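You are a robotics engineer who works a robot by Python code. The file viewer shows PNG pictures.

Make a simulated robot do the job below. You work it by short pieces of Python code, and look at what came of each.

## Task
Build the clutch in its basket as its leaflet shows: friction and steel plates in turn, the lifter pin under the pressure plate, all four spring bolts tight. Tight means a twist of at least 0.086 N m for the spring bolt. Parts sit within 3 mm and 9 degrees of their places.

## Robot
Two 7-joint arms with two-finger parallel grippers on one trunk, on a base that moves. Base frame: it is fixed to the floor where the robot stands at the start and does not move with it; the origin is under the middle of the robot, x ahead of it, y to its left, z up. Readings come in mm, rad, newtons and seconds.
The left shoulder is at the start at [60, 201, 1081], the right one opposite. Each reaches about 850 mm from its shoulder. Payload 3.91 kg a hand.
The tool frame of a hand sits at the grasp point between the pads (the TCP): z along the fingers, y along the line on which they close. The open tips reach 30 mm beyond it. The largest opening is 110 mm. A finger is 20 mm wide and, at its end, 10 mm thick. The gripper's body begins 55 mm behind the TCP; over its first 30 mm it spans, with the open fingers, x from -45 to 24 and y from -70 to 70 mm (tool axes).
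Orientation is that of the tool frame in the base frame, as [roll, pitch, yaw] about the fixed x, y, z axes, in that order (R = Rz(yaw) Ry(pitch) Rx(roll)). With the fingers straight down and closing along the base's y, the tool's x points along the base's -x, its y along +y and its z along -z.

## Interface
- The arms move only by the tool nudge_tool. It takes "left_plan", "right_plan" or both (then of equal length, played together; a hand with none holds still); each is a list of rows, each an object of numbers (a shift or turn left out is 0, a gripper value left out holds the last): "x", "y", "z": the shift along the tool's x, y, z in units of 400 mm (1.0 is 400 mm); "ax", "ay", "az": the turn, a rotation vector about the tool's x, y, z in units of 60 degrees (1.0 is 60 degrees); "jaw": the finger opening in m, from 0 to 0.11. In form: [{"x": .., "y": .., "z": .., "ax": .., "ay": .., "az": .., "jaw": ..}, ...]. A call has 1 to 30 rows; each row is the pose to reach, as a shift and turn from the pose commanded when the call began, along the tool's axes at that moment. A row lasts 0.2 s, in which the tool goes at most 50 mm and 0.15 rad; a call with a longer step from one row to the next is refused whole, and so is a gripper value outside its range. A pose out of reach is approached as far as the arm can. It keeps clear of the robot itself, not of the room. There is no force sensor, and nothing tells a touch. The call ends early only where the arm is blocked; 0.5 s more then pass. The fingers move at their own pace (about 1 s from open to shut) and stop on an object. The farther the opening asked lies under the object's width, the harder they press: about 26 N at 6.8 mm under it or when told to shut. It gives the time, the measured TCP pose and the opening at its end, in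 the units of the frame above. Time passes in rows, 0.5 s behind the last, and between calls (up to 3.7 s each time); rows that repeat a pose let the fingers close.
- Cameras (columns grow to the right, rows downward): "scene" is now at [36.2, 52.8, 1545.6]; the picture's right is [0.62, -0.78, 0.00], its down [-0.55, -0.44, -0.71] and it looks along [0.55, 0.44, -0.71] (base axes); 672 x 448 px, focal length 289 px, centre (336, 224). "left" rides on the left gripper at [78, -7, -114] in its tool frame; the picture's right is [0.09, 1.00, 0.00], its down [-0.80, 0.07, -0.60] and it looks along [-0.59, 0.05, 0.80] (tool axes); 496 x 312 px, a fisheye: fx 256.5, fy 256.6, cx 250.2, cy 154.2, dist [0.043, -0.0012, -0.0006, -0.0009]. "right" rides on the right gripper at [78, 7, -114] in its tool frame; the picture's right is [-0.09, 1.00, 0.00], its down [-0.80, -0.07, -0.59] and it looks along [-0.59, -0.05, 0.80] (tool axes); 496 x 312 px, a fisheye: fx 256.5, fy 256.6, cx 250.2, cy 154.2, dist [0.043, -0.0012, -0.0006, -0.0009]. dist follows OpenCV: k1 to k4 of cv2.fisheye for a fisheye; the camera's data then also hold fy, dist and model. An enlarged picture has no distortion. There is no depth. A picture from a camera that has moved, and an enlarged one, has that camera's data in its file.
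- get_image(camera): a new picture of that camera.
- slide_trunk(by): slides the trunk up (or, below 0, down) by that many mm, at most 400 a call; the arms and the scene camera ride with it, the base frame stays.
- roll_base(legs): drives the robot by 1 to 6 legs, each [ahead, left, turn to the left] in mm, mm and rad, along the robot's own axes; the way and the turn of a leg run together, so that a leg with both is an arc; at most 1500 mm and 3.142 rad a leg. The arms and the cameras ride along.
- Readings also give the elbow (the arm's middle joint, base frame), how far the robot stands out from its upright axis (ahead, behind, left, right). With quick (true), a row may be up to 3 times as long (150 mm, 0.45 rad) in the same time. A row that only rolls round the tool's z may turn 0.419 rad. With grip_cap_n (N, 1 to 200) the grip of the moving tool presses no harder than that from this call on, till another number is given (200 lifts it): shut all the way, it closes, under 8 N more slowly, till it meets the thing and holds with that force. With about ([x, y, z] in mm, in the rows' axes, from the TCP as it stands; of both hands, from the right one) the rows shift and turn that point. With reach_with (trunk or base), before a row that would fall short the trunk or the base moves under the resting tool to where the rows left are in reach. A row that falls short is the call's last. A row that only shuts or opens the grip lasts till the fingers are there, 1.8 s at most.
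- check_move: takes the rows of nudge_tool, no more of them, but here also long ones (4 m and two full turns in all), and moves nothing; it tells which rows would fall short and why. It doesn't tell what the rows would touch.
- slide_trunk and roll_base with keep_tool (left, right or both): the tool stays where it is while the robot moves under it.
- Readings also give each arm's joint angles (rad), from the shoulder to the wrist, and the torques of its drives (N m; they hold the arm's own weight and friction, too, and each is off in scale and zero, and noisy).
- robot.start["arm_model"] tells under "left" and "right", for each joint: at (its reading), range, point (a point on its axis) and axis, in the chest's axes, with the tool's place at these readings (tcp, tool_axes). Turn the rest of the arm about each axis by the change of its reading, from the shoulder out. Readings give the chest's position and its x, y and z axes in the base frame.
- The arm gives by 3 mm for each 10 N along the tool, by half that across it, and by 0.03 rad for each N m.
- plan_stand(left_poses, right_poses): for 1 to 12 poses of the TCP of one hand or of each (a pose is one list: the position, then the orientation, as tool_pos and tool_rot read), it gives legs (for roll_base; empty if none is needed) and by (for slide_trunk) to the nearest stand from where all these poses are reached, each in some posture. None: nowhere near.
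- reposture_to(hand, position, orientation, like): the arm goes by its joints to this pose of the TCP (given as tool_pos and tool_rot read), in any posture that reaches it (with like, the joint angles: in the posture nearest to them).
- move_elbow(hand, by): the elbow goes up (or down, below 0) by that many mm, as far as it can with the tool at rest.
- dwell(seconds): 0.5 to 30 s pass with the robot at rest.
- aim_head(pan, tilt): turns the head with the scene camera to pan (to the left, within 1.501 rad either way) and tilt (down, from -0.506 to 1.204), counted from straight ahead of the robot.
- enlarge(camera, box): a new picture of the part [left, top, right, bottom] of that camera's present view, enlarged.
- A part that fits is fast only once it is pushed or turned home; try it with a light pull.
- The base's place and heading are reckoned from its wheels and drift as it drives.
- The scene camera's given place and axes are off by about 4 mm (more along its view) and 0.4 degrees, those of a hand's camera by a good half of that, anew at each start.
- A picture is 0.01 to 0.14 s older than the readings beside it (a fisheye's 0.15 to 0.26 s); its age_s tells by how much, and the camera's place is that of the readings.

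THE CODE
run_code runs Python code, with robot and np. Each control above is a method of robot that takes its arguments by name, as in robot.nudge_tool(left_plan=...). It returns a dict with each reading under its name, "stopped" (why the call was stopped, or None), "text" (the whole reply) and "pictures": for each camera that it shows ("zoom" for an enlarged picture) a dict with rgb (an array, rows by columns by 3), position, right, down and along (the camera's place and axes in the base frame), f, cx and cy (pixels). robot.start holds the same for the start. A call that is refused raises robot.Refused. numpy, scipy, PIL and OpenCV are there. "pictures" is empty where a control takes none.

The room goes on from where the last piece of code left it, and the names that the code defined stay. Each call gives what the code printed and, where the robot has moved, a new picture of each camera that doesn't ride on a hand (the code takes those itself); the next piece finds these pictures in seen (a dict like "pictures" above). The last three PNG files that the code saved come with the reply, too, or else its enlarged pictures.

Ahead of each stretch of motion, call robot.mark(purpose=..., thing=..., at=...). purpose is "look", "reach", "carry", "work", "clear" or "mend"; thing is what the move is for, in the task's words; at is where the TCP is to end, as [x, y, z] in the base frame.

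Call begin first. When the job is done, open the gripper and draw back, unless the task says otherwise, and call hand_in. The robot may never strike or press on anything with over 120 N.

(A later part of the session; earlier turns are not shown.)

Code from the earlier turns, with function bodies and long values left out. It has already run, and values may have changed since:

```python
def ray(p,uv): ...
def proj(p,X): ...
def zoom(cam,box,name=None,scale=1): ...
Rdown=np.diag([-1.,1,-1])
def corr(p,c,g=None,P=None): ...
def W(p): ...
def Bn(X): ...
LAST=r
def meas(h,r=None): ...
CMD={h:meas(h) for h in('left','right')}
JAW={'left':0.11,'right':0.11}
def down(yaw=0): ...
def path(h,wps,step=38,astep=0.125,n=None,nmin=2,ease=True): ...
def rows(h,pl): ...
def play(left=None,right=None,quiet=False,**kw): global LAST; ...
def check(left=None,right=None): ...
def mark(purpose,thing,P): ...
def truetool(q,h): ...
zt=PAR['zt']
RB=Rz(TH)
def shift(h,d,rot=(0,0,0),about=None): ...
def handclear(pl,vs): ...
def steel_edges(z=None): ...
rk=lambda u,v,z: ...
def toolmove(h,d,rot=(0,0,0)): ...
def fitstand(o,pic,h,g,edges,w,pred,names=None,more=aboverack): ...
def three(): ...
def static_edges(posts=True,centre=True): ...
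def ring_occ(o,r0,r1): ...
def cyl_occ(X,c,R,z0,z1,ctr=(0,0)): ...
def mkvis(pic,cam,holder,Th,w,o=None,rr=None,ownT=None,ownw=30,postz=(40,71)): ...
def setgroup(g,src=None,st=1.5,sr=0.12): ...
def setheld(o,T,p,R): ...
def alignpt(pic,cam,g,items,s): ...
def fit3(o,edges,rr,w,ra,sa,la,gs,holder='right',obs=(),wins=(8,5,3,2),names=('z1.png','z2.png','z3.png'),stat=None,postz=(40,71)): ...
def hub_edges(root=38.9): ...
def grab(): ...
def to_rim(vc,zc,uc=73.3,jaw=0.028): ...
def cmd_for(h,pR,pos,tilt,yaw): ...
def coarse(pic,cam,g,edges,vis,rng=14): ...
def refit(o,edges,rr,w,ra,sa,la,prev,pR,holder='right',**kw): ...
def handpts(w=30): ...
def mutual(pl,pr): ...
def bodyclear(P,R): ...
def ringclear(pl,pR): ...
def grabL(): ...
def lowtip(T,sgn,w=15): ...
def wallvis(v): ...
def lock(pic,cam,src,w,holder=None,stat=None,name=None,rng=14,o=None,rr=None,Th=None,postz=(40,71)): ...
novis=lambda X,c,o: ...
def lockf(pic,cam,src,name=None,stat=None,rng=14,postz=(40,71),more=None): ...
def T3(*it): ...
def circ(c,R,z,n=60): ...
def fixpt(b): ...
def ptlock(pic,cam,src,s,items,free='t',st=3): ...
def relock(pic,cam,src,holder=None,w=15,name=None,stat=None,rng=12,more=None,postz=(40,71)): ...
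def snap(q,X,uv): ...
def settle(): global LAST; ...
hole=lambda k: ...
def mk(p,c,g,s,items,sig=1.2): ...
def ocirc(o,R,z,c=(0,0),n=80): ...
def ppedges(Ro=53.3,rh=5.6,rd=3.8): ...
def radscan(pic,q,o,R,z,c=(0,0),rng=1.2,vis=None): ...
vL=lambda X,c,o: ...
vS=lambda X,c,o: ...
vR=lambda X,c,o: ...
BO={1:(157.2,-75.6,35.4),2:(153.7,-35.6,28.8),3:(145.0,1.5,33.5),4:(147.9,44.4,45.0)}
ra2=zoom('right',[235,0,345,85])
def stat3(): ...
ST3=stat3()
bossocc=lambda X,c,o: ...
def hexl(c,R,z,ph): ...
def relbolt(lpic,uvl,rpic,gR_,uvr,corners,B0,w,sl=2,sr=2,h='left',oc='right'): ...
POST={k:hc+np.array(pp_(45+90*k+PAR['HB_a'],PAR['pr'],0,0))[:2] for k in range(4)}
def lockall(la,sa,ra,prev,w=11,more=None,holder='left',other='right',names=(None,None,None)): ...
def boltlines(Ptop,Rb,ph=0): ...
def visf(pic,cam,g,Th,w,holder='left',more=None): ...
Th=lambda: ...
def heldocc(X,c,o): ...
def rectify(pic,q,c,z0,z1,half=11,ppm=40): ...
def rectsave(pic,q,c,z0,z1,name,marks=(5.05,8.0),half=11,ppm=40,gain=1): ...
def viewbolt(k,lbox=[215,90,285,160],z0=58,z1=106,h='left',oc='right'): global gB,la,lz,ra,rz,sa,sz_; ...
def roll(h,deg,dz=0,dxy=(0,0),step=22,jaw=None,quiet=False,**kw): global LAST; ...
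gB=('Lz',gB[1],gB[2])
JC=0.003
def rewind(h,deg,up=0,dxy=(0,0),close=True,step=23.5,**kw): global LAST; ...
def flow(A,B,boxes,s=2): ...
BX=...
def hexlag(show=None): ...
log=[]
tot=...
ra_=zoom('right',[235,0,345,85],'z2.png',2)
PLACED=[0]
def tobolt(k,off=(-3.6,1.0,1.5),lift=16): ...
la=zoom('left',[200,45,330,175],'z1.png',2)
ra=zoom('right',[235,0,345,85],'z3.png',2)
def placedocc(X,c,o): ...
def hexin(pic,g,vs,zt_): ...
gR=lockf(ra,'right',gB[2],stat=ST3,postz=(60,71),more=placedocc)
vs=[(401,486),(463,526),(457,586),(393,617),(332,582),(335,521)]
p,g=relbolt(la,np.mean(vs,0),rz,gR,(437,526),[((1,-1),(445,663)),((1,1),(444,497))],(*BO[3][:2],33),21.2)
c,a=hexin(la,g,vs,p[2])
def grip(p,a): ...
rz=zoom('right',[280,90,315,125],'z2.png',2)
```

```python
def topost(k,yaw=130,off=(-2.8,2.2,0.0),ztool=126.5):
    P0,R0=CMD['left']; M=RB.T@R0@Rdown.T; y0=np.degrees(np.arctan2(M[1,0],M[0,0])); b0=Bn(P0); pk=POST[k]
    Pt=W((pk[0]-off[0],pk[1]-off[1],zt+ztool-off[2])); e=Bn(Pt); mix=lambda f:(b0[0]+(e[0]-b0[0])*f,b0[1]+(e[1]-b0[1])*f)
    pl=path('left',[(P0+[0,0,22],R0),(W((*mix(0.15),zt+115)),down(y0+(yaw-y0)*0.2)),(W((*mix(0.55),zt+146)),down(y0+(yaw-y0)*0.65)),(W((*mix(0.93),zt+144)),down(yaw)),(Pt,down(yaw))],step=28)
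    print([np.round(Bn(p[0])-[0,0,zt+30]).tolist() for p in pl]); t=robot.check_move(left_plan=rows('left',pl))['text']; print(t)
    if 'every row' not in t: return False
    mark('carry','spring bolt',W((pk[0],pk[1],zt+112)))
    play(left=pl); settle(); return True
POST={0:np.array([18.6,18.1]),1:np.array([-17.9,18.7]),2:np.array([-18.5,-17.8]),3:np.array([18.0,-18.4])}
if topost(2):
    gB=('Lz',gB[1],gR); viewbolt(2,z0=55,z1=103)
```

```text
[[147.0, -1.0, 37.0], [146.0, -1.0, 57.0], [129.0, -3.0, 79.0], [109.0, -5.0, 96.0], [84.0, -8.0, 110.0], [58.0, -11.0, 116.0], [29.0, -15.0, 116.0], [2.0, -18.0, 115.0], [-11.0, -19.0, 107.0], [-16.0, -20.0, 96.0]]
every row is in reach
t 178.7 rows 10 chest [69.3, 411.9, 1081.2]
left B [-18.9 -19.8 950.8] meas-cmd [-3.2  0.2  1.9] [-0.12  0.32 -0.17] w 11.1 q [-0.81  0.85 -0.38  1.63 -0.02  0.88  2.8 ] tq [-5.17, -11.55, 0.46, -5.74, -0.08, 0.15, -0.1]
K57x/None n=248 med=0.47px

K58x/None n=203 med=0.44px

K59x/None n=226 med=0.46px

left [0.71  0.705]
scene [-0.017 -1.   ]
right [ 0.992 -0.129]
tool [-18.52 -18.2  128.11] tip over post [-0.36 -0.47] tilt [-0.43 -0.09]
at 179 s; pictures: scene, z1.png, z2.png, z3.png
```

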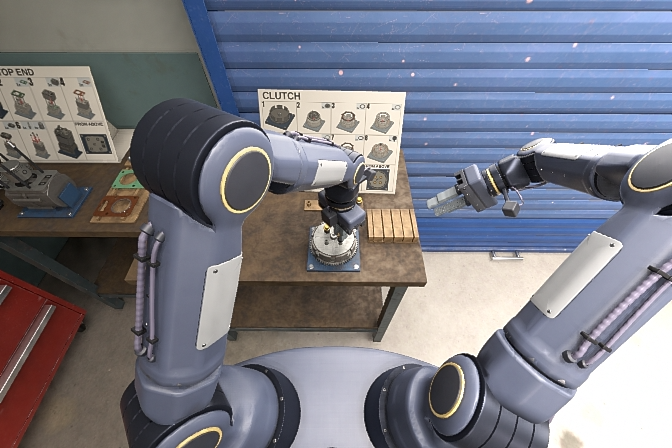

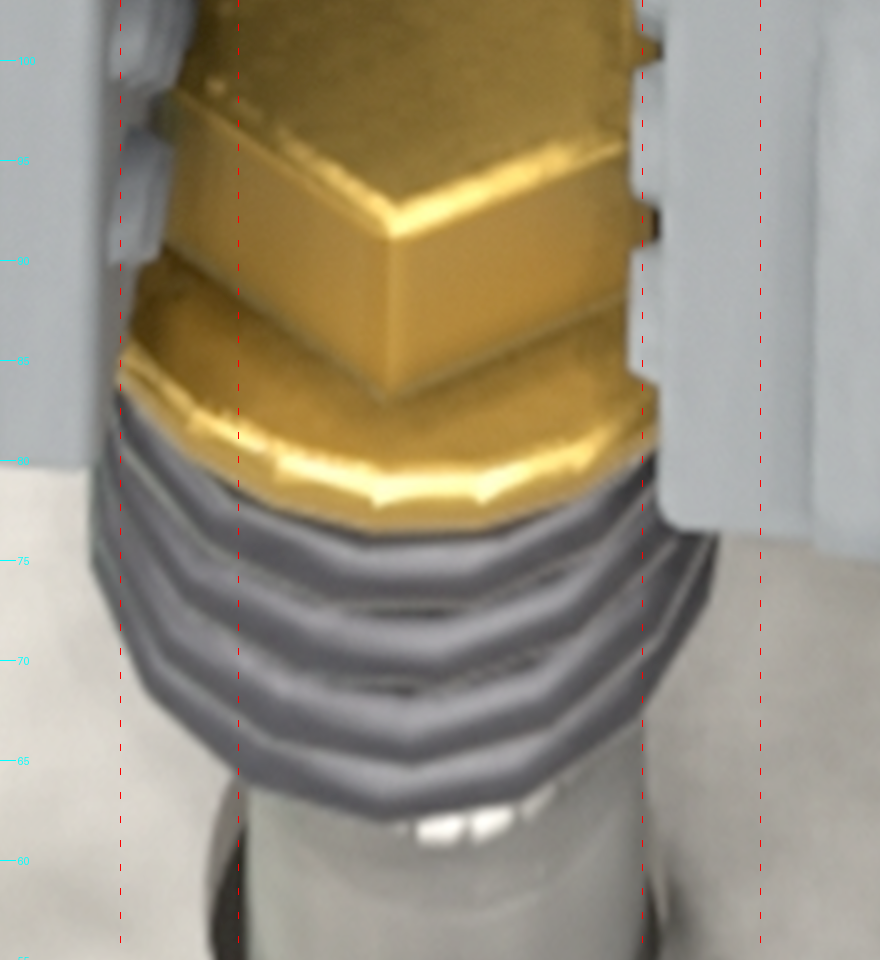

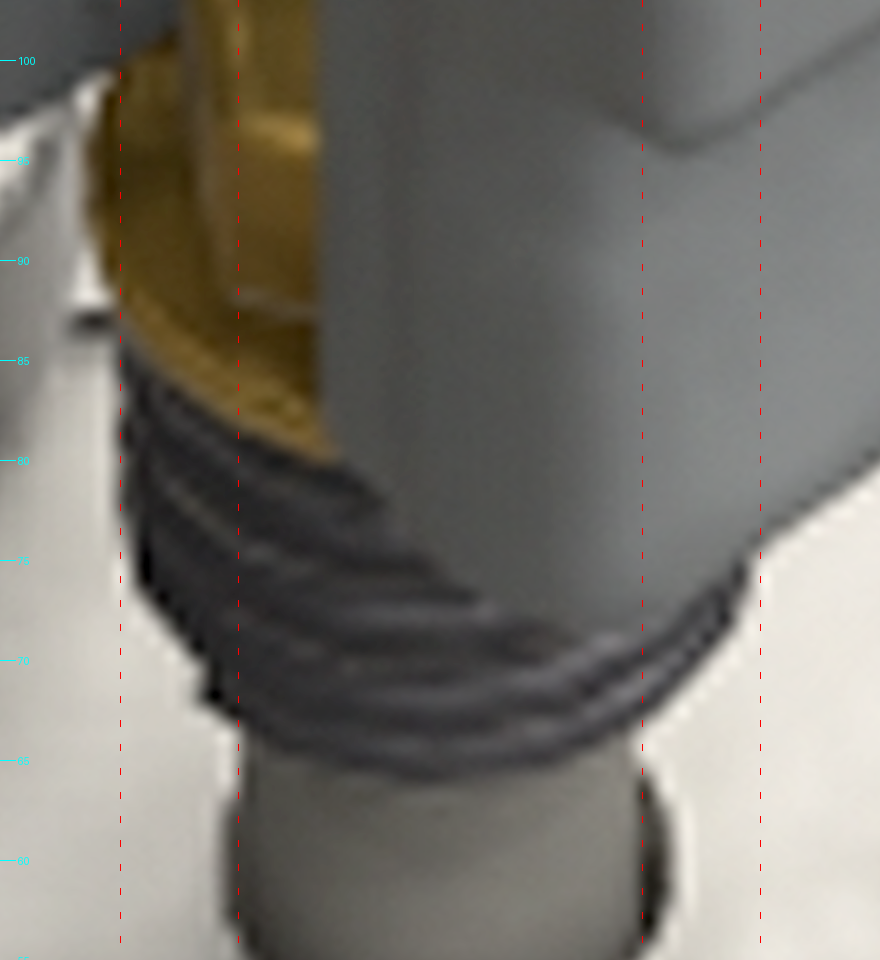

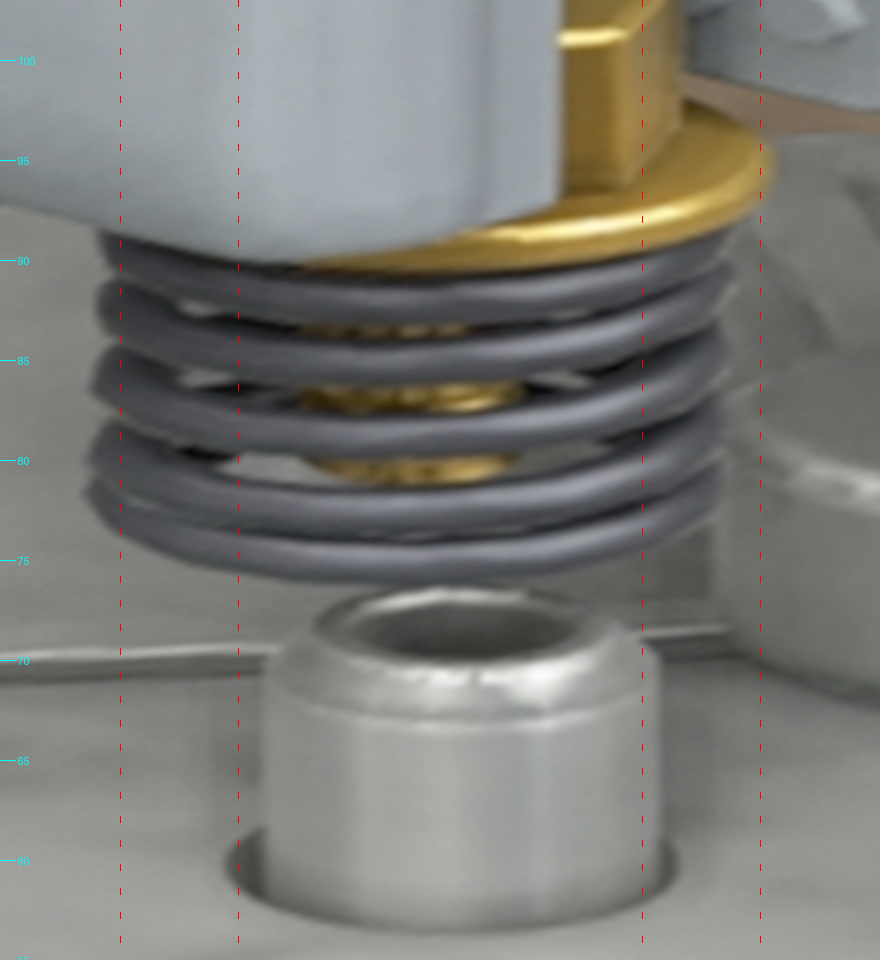

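```python
J=JAW['left']
Pt,Rt=shift('left',(1.5,-0.05,-9.5),(0,-0.5,0),about=CMD['left'][0]-[0,0,45])
play(left=[(Pt+[0,0,7],Rt,J),(Pt+[0,0,3],Rt,J),(Pt,Rt,J)]); settle()
viewbolt(2,z0=52,z1=100)
```

```text
t 180.1 rows 3 chest [69.3, 411.9, 1080.8]
left B [-16.2 -22.2 939.4] meas-cmd [-1.7 -2.2  0. ] [-0.13  0.12 -0.17] w 11.1 q [-0.83  0.88 -0.42  1.64  0.02  0.85  2.77] tq [-5.12, -11.73, 0.0, -5.11, -0.09, -0.3, -0.08]
K60x/None n=247 med=0.45px

K61x/None n=200 med=0.50px

K62x/None n=206 med=0.50px

left [0.71  0.704]
scene [-0.014 -1.   ]
right [ 0.992 -0.13 ]
tool [-16.87 -18.51 117.63] tip over post [ 1.89 -0.84] tilt [ 0.33 -0.16]
at 181 s; pictures: scene, z1.png, z2.png, z3.png
```

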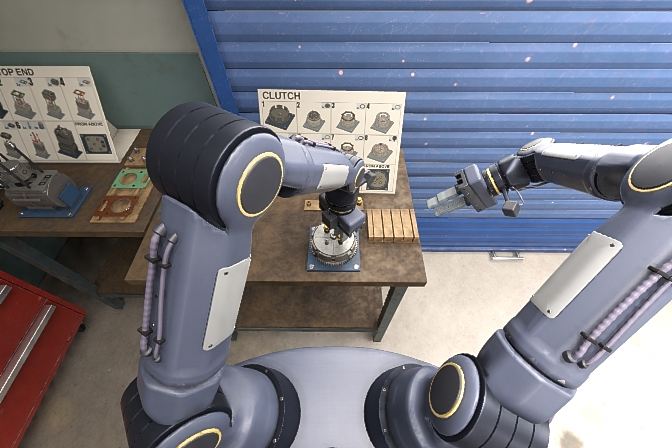

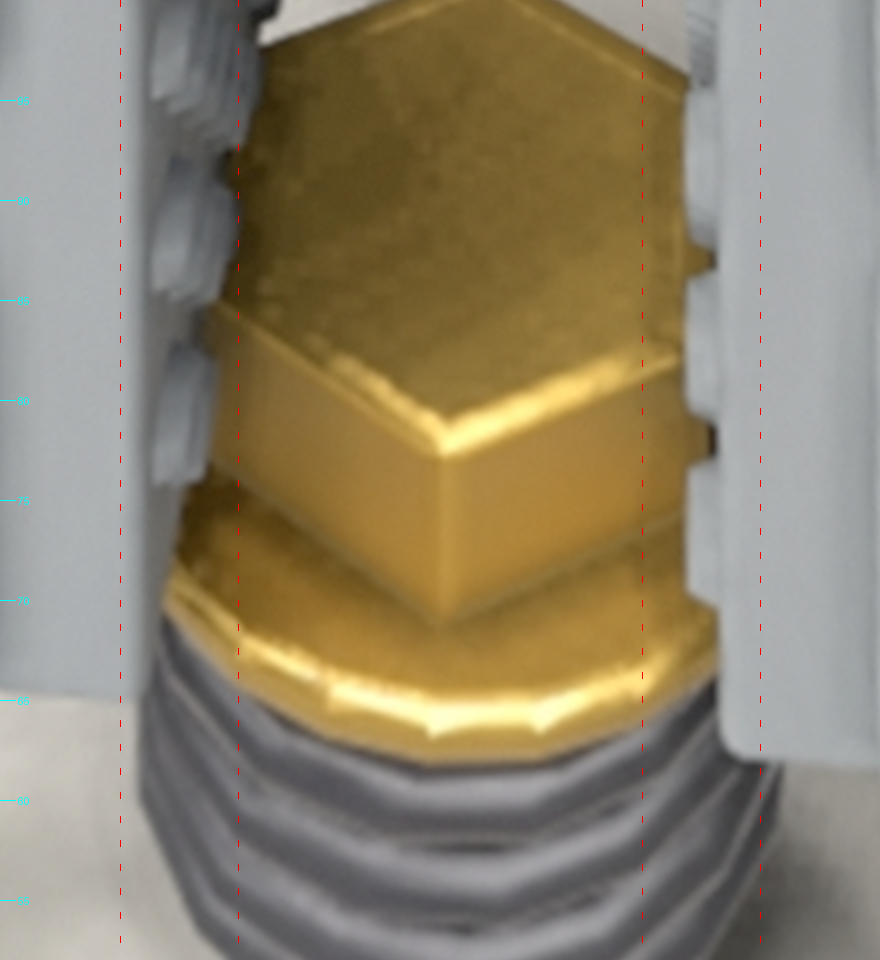

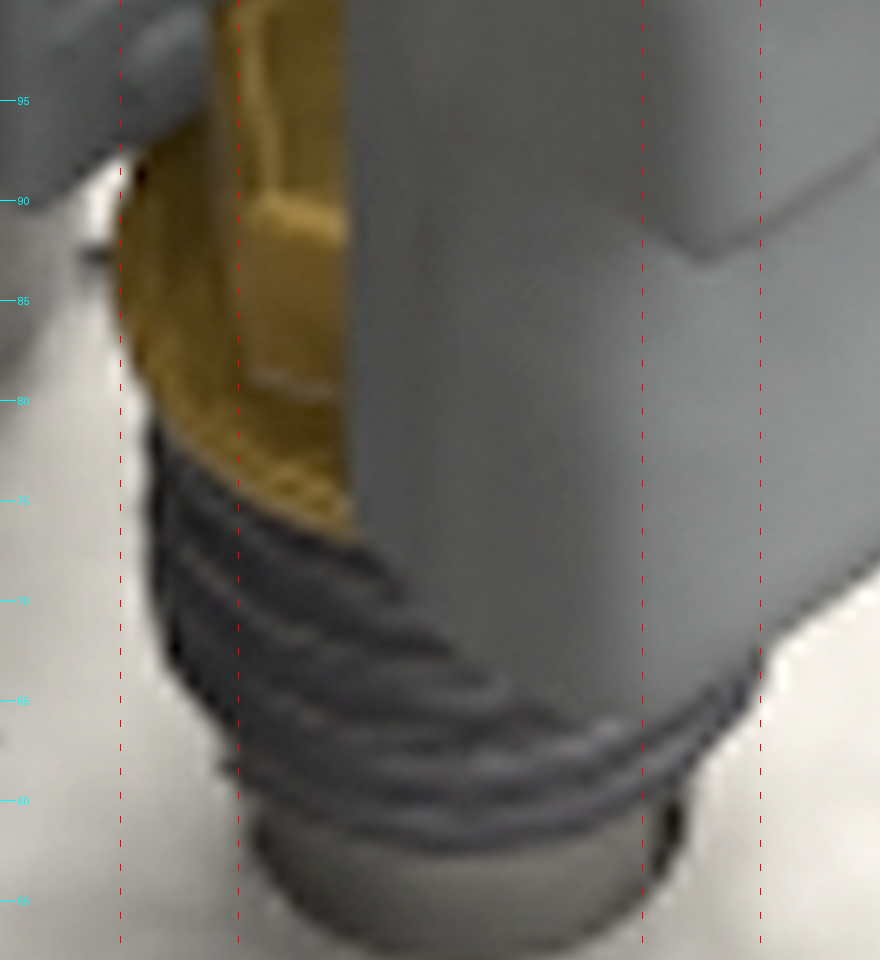

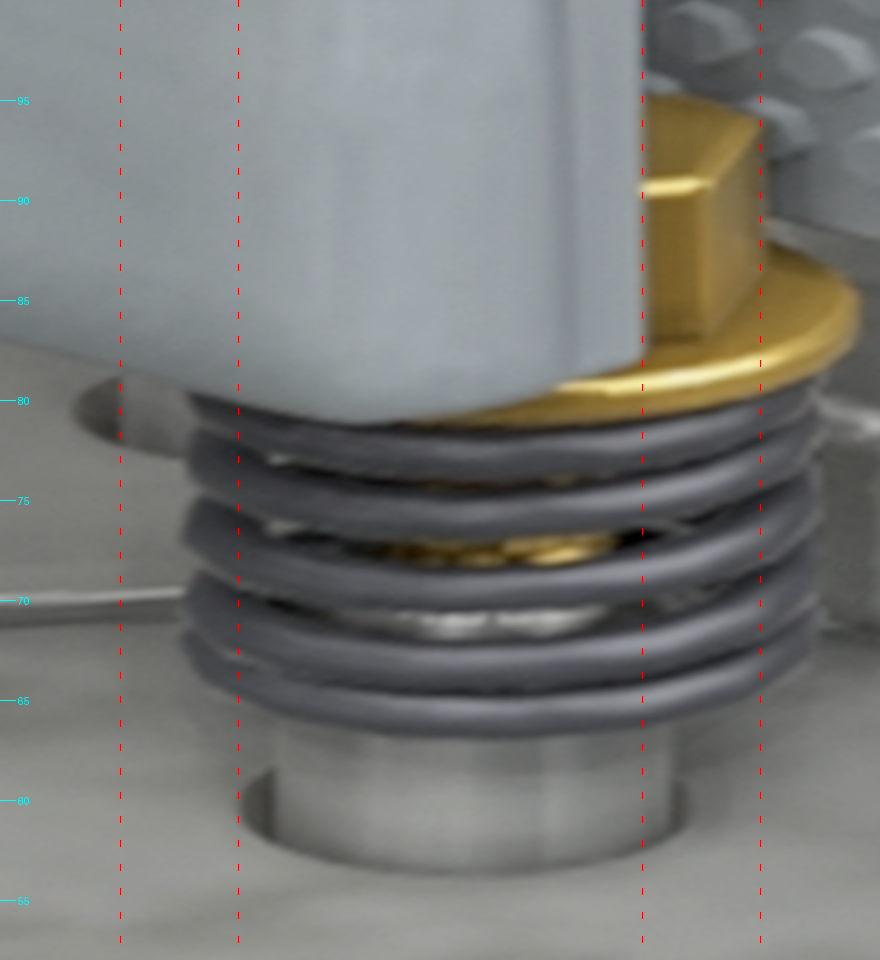

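```python
t0=np.array(LAST['left_joint torques'])
Pt,Rt=shift('left',(-0.8,0.0,-5.0))
play(left=[(Pt+[0,0,4.5],Rt,J),(Pt+[0,0,2.2],Rt,J),(Pt,Rt,J)]); settle(); print((np.array(LAST['left_joint torques'])-t0).round(1))
viewbolt(2,z0=52,z1=100)
rs=[dict(az=float(a/60),jaw=JAW['left']) for a in list(range(20,361,20))+[365,370,375,380,385,390,395,400]]
print(robot.check_move(left_plan=rs)['text'])
```

```text
t 181.6 rows 3 chest [69.3, 413.9, 1081.1]
left B [-17.5 -22.2 935.9] meas-cmd [-2.1 -2.1  1.5] [ 0.1   0.39 -0.11] w 11.1 q [-0.83  0.88 -0.42  1.64  0.02  0.84  2.77] tq [-3.69, -9.68, -0.11, -4.13, -0.07, -1.0, -0.12]
[ 1.3  2.5 -0.4  0.6 -0.  -0.8 -0. ]
K63x/None n=242 med=0.46px

K64x/None n=191 med=0.51px

K65x/None n=182 med=0.41px

left [0.713 0.701]
scene [-0.015 -1.   ]
right [ 0.992 -0.13 ]
tool [-17.52 -18.65 114.49] tip over post [ 1.16 -0.99] tilt [ 0.24 -0.17]
left hand would fall short: row 23, 24, 25, 26 (row 23: joint 7 at its end (1 is at the shoulder); short by 1.0 mm and 0.052 rad; another posture of the arm reaches the last pose; with reach_with the robot looks for a place from which the rows are in reach)
at 182 s; pictures: scene, z1.png, z2.png, z3.png
```

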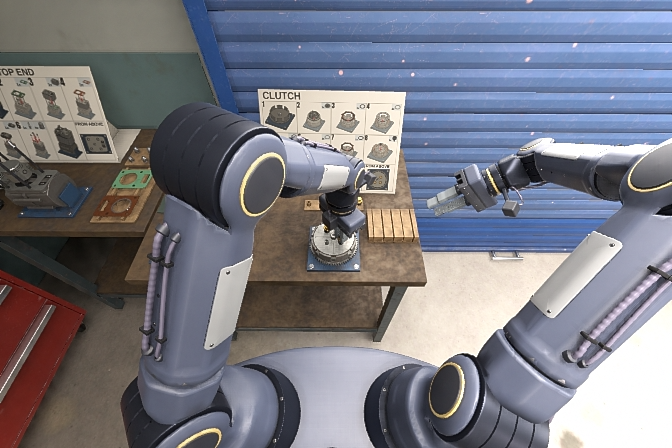

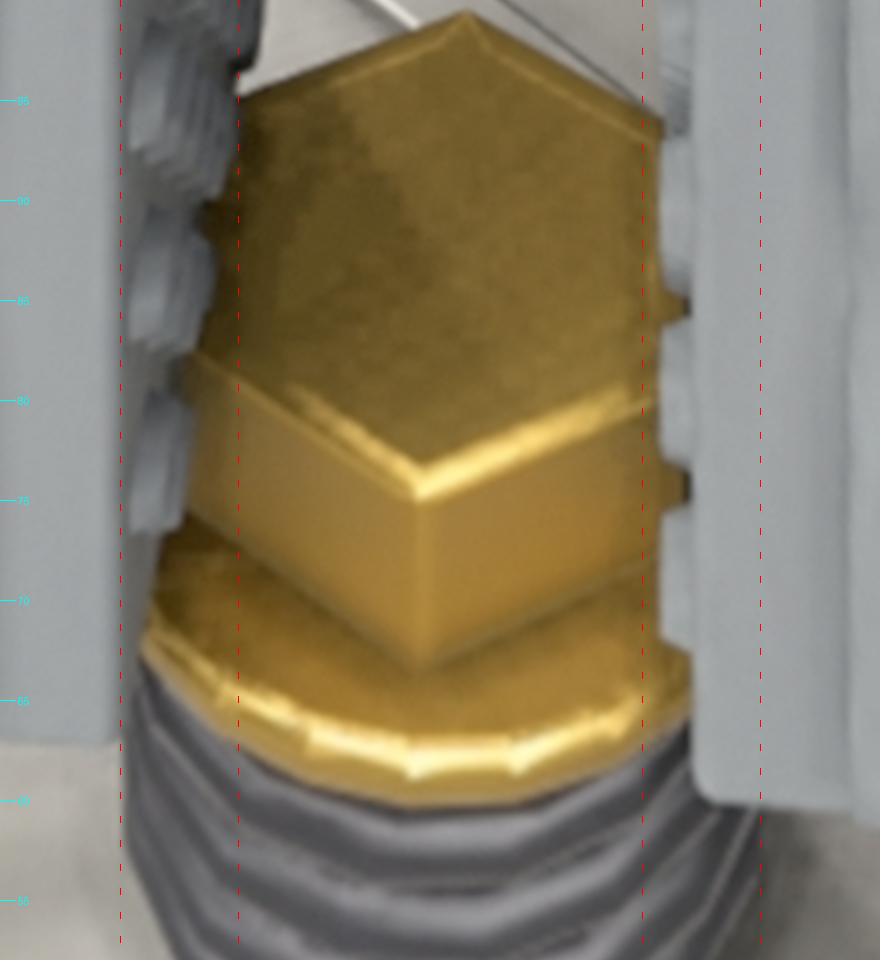

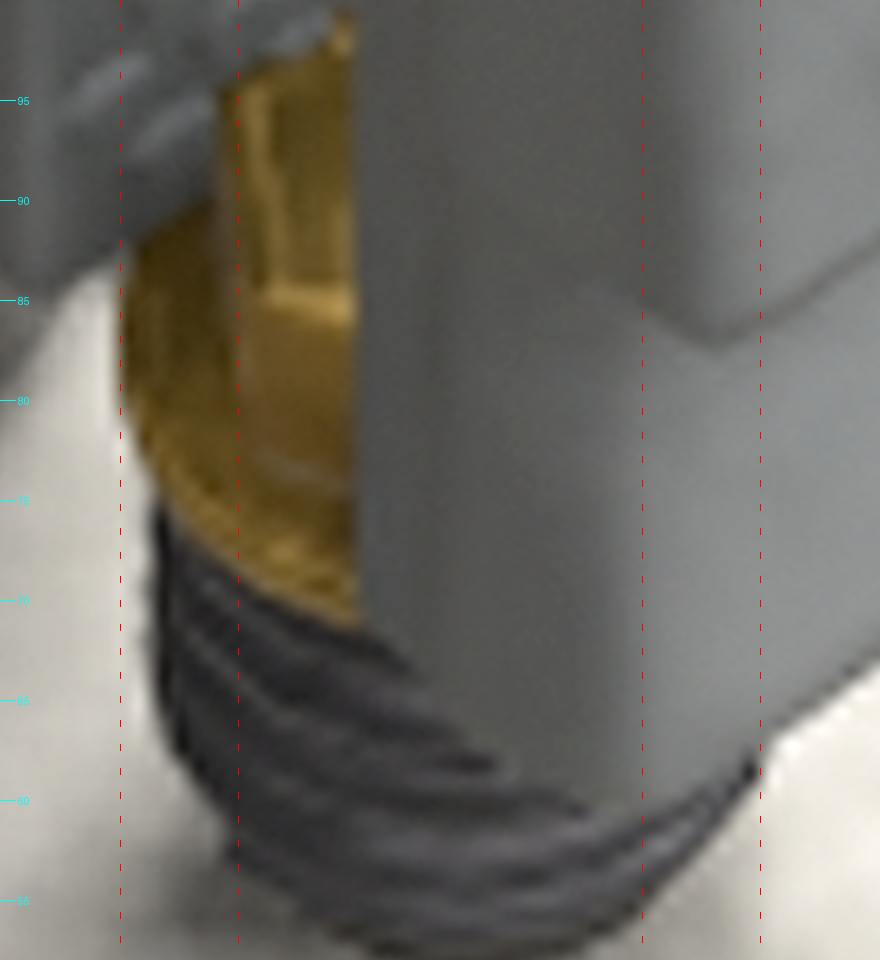

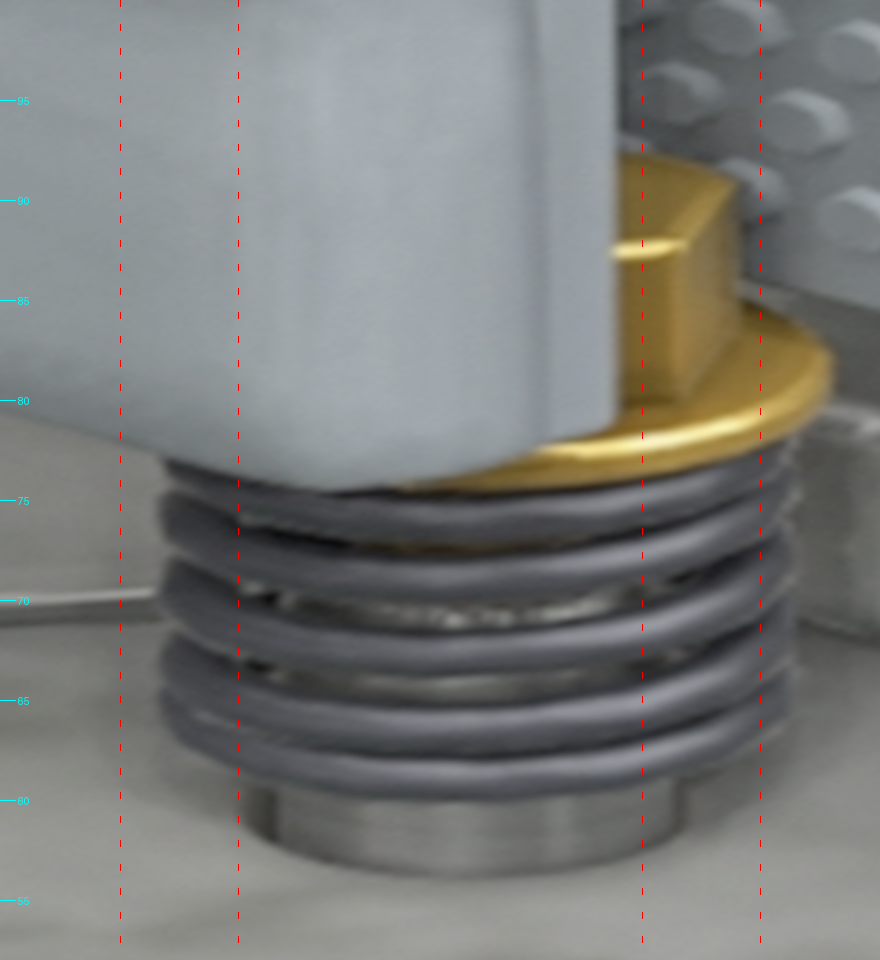

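```python
def sideview(k,name='z2.png'):
    global gR
    ra=zoom('right',[235,0,345,85])
    def m(X,c,o):
        b=Bn(meas('left')[0]); return placedocc(X,c,o)&~cyl_occ(X,c,10.5,b[2]-zt-51,b[2]-zt-24,b[:2])
    gR=relock(ra,'right',gB[2],'left',11,None,ST3,10,m,(60,71))
    full=robot.get_image(camera='right')['pictures']['right']; u=proj(corr(full,'right',gR),W((*POST[k],zt+78)))[0]
    rz=zoom('right',[u[0]-19,max(u[1]-19,0),u[0]+19,u[1]+19]); rectsave(rz,corr(rz,'right',gR),POST[k],52,100,name,gain=1.3)
mark('work','spring bolt',CMD['left'][0])
roll('left',378,1.0,step=23); tot=378
lz=zoom('left',[215,90,285,160],'z1.png',2); sideview(2)
```

```text
t 186.2 rows 17
left B [-16.  -20.1 935.3] meas-cmd [-0.6 -0.1  1.9] [-0.33  0.4  -0.05] w 11.1 q [ 0.1   1.14  1.01  1.64 -1.21  1.37 -3.01] tq [-4.98, -11.44, 5.38, -2.5, -0.54, 0.27, -0.11]
K66x/None n=199 med=0.46px
at 186 s; pictures: scene, z1.png, z2.png
```

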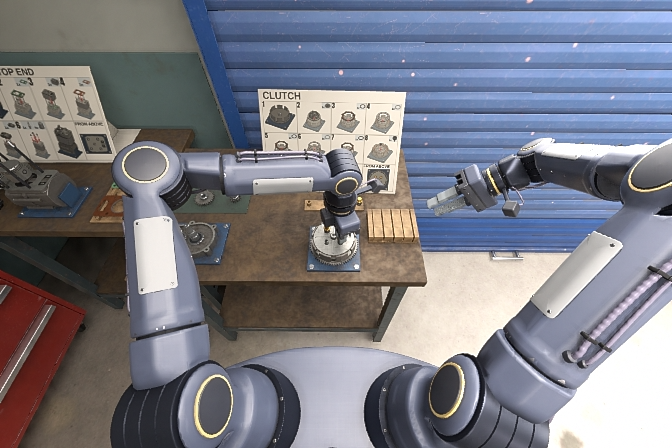

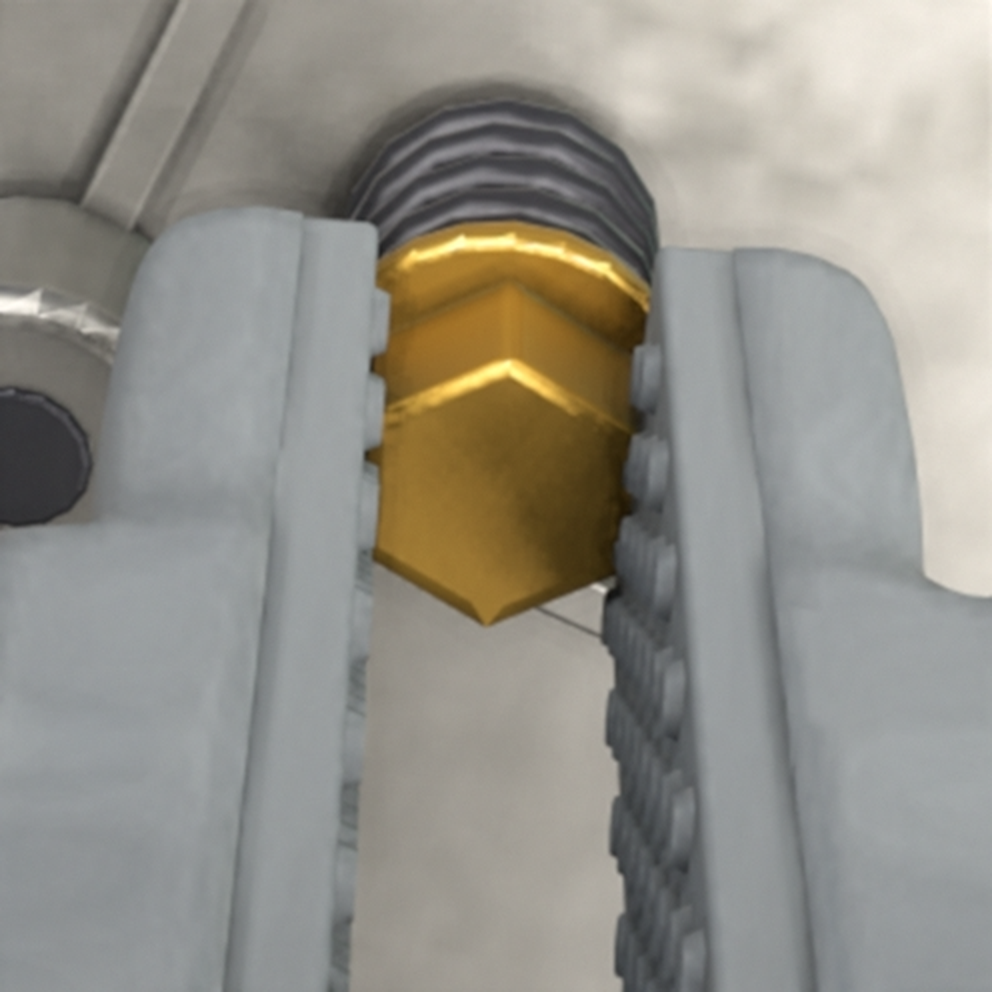

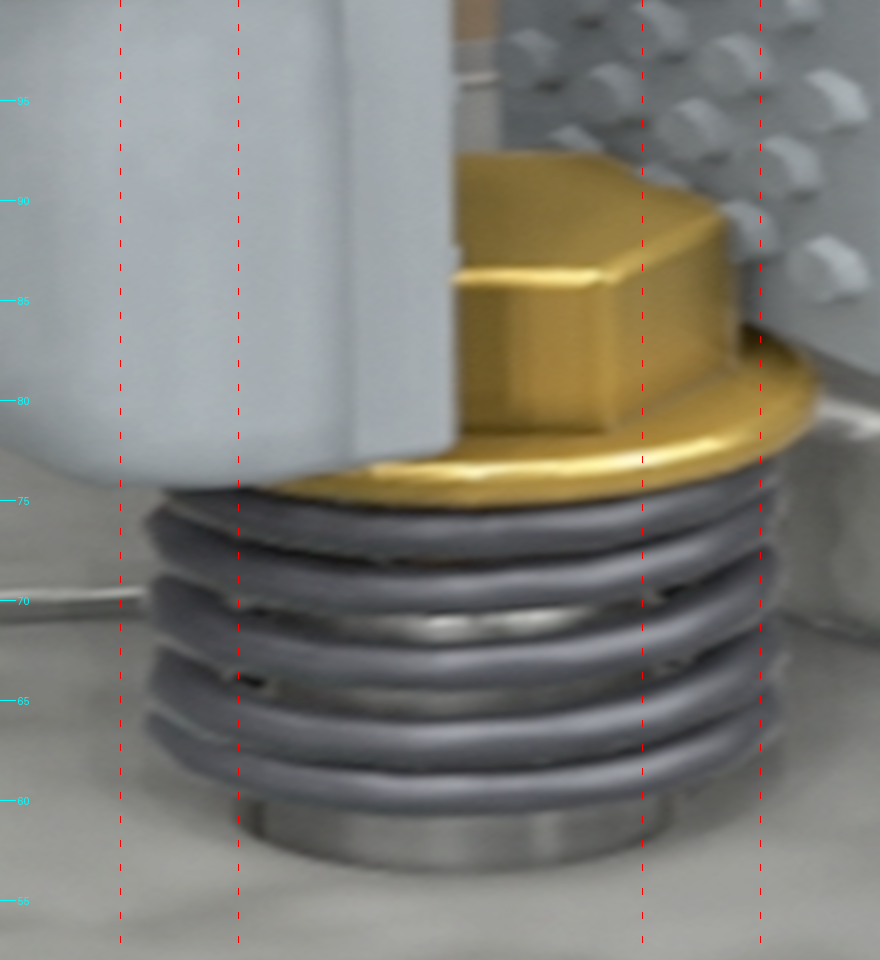

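```python
def strokes(plan):
    global tot
    for up,a in plan:
        if not rewind('left',360,up=up): return False
        if abs(LAST['left_grip_width']-11.05)>0.3: print('odd grip'); return False
        if not roll('left',a,a/360,step=23): return False
        tot+=a
        if LAST['left_grip_width']>11.35: print('pried'); return False
    return True
strokes([(1.4,356),(0,360),(0,299)]); print(tot)
lz=zoom('left',[215,90,285,160],'z1.png',2); sideview(2)
```

```text
t 191.3 rows 20
left B [-16.4 -21.9 935. ] meas-cmd [-1.  -1.8  0.2] [-0.23  0.31  0.18] w 11.1 q [-0.61  0.84 -0.1   1.64 -0.3   0.86  2.7 ] tq [-5.15, -11.79, 1.34, -5.06, -0.16, -0.05, -0.11]
t 195.0 rows 16
left B [-17.2 -21.  934.3] meas-cmd [-1.8 -1.   0.5] [-0.42  0.07 -0.44] w 11.1 q [ 0.1   1.15  1.02  1.64 -1.23  1.37 -2.94] tq [-4.52, -13.26, 5.98, -2.74, -0.71, 0.7, -0.07]
t 199.6 rows 19
left B [-17.4 -22.  934.3] meas-cmd [-2.  -1.9  0.5] [ 0.24 -0.12  0.02] w 11.2 q [-0.61  0.84 -0.09  1.64 -0.32  0.86  2.79] tq [-5.52, -11.7, 1.96, -5.18, -0.09, 0.05, -0.11]
t 203.3 rows 16
left B [-16.3 -21.9 931.9] meas-cmd [-0.9 -1.8 -0.9] [-0.43 -0.06 -0.15] w 11.2 q [ 0.1   1.14  1.01  1.65 -1.22  1.36 -2.94] tq [-5.82, -12.05, 5.64, -2.18, -0.27, 1.02, -0.09]
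t 208.4 rows 19
left B [-16.7 -23.2 933.1] meas-cmd [-1.3 -3.2  0.3] [0.19 0.24 0.08] w 11.1 q [-0.61  0.85 -0.1   1.64 -0.3   0.86  2.78] tq [-5.6, -11.43, 1.8, -5.22, -0.08, -0.04, -0.1]
t 211.4 rows 13
left B [-16.8 -21.2 932.9] meas-cmd [-1.4 -1.2  0.9] [-0.07 -0.18  0.04] w 11.1 q [ 0.04  1.08  0.9   1.65 -1.14  1.28 -1.9 ] tq [-7.72, -12.32, 7.96, -1.39, 0.24, -0.17, -0.06]
1393
K67x/None n=196 med=0.58px
at 211 s; pictures: scene, z1.png, z2.png
```

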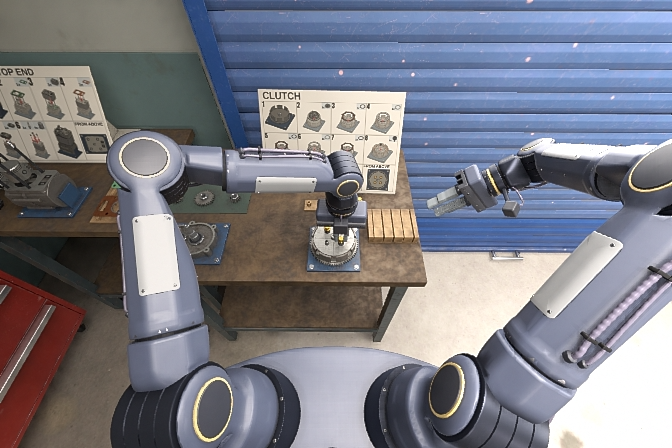

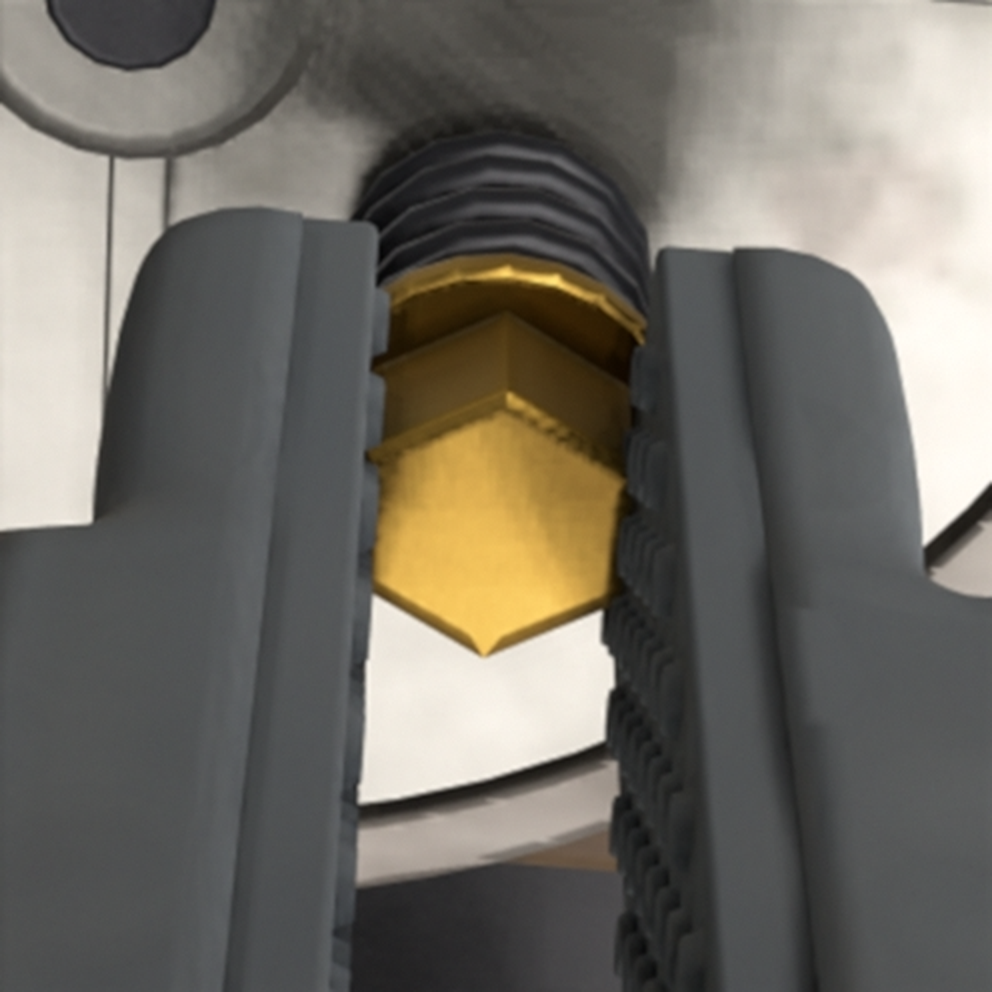

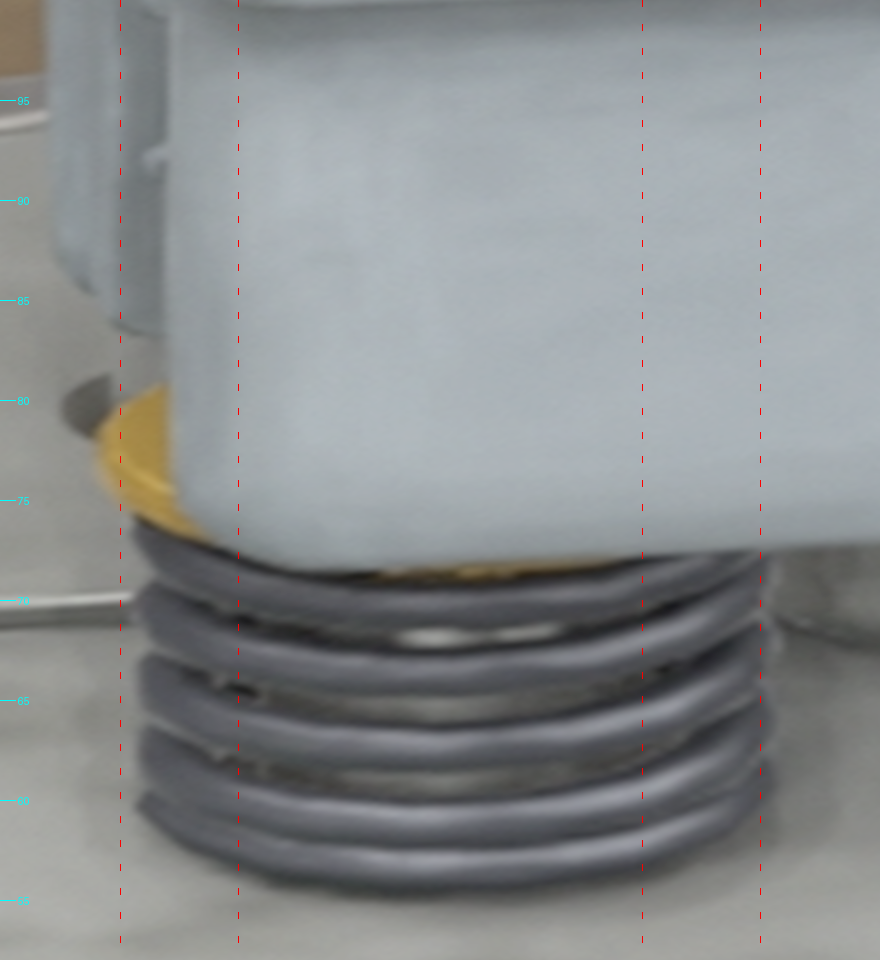

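```python
def finish(steps,mx=150):
    """turn on in steps till the hexagon pries the jaws"""
    global tot
    w0=LAST['left_grip_width']
    for a in steps:
        if not roll('left',a,a/360*0.6,step=23): return None
        tot+=a
        if LAST['left_grip_width']>max(w0,11.1)+0.35: print('pried at',tot); return True
    return False
r=finish((38,23))
if r is False:
    if rewind('left',360,up=0): r=finish((23,15,15,15,15,15,15,15))
print(r,tot)
lz=zoom('left',[215,90,285,160],'z1.png',2); sideview(2)
```

```text
t 212.3 rows 2
left B [-16.9 -21.5 932.9] meas-cmd [-1.5 -1.5  1. ] [-0.27  0.13 -0.23] w 11.1 q [ 0.08  1.12  0.97  1.64 -1.19  1.33 -2.55] tq [-6.51, -12.81, 7.67, -2.01, -0.13, 0.09, -0.14]
t 212.9 rows 1
left B [-16.5 -21.7 933. ] meas-cmd [-1.1 -1.7  1.1] [-0.04  0.32 -0.09] w 11.1 q [ 0.1   1.16  1.02  1.64 -1.23  1.37 -2.93] tq [-7.1, -12.49, 7.03, -2.25, -0.15, 0.45, -0.17]
t 218.4 rows 19
left B [-16.9 -21.7 932. ] meas-cmd [-1.5 -1.6  0.1] [-0.22  0.16  0.14] w 11.1 q [-0.58  0.84 -0.06  1.64 -0.34  0.86  2.8 ] tq [-5.44, -11.46, 1.67, -5.17, -0.09, -0.02, -0.08]
t 219.2 rows 1
left B [-17.3 -22.  932.1] meas-cmd [-1.9 -1.9  0.3] [ 0.13  0.19 -0.18] w 11.2 q [-0.53  0.84  0.02  1.64 -0.42  0.88  2.45] tq [-5.71, -12.44, 1.73, -5.91, -0.43, -0.61, -0.21]
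t 219.8 rows 1
left B [-17.6 -22.  932.1] meas-cmd [-2.2 -2.   0.3] [0.11 0.21 0.44] w 11.2 q [-0.49  0.84  0.07  1.64 -0.47  0.9   2.24] tq [-4.91, -12.29, 2.16, -6.2, -0.57, -0.45, -0.27]
t 220.4 rows 1
left B [-17.5 -21.9 932. ] meas-cmd [-2.1 -1.9  0.2] [0.3  0.58 0.25] w 11.4 q [-0.43  0.85  0.16  1.64 -0.53  0.92  2.02] tq [-5.25, -11.38, 2.78, -5.68, -0.5, -0.59, -0.26]
t 221.0 rows 1
left B [-17.4 -20.  932.8] meas-cmd [-2.  0.  1.] [0.15 0.24 0.18] w 12.2 q [-0.4   0.86  0.2   1.64 -0.58  0.93  1.79] tq [-6.6, -11.22, 3.25, -5.63, -0.34, -0.7, -0.23]
pried at 1522
True 1522
K68x/None n=196 med=0.45px
at 221 s; pictures: scene, z1.png, z2.png
```

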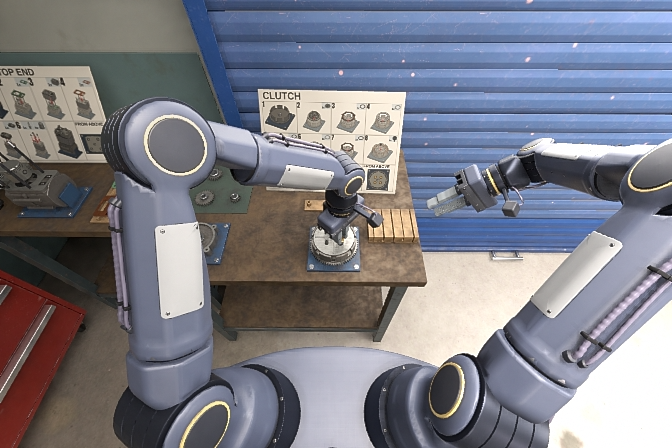

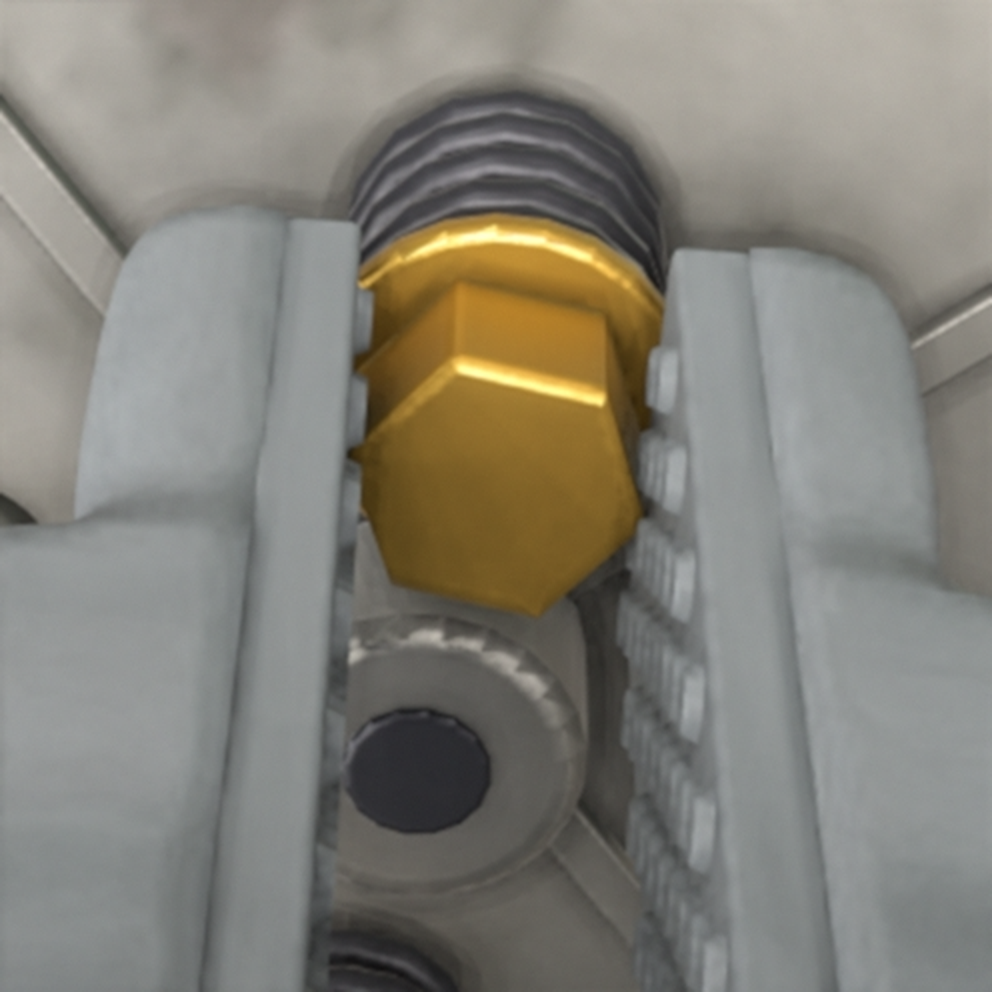

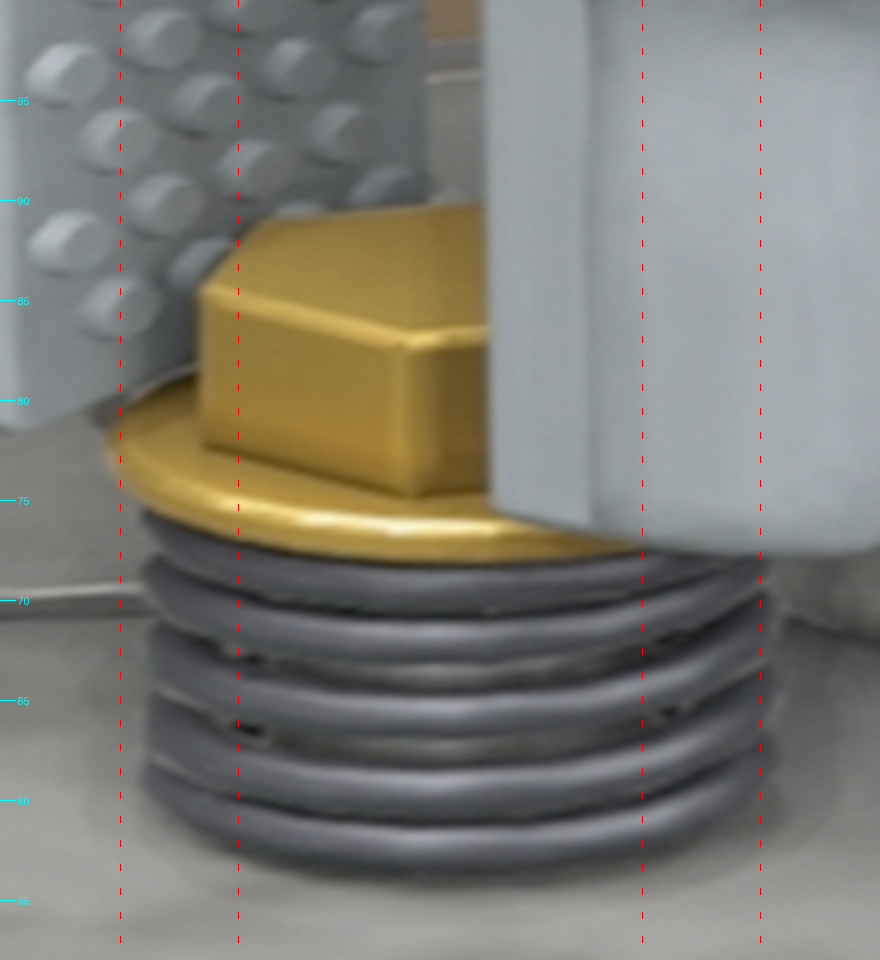

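```python
PLACED=[0,2]
tobolt(2,off=(-2.8,2.0,0.8))
la=zoom('left',[200,45,330,175],'z1.png',2); ra=zoom('right',[235,0,345,85],'z3.png',2); rz=zoom('right',[268,100,308,140],'z2.png',2)
```

```text
yaw 48 [[-15.0, -20.0, 90.0], [-10.0, -21.0, 99.0], [19.0, -23.0, 104.0], [45.0, -26.0, 103.0], [72.0, -28.0, 98.0], [98.0, -30.0, 91.0], [121.0, -33.0, 82.0], [139.0, -35.0, 66.0], [151.0, -37.0, 49.0], [156.0, -38.0, 40.0]]
left 10 every row is in reach
t 224.5 rows 10 chest [70.0, 414.3, 1081.1]
left B [156.4 -38.6 893.3] meas-cmd [-0.1 -1.   0.7] [-0.06  0.04  0.18] w 21.2 q [-0.37  1.32  0.07  0.76 -0.41  1.24  2.11] tq [-9.05, -16.0, 2.17, -5.88, 0.03, 0.08, -0.06]
at 225 s; pictures: scene, z1.png, z3.png, z2.png
```

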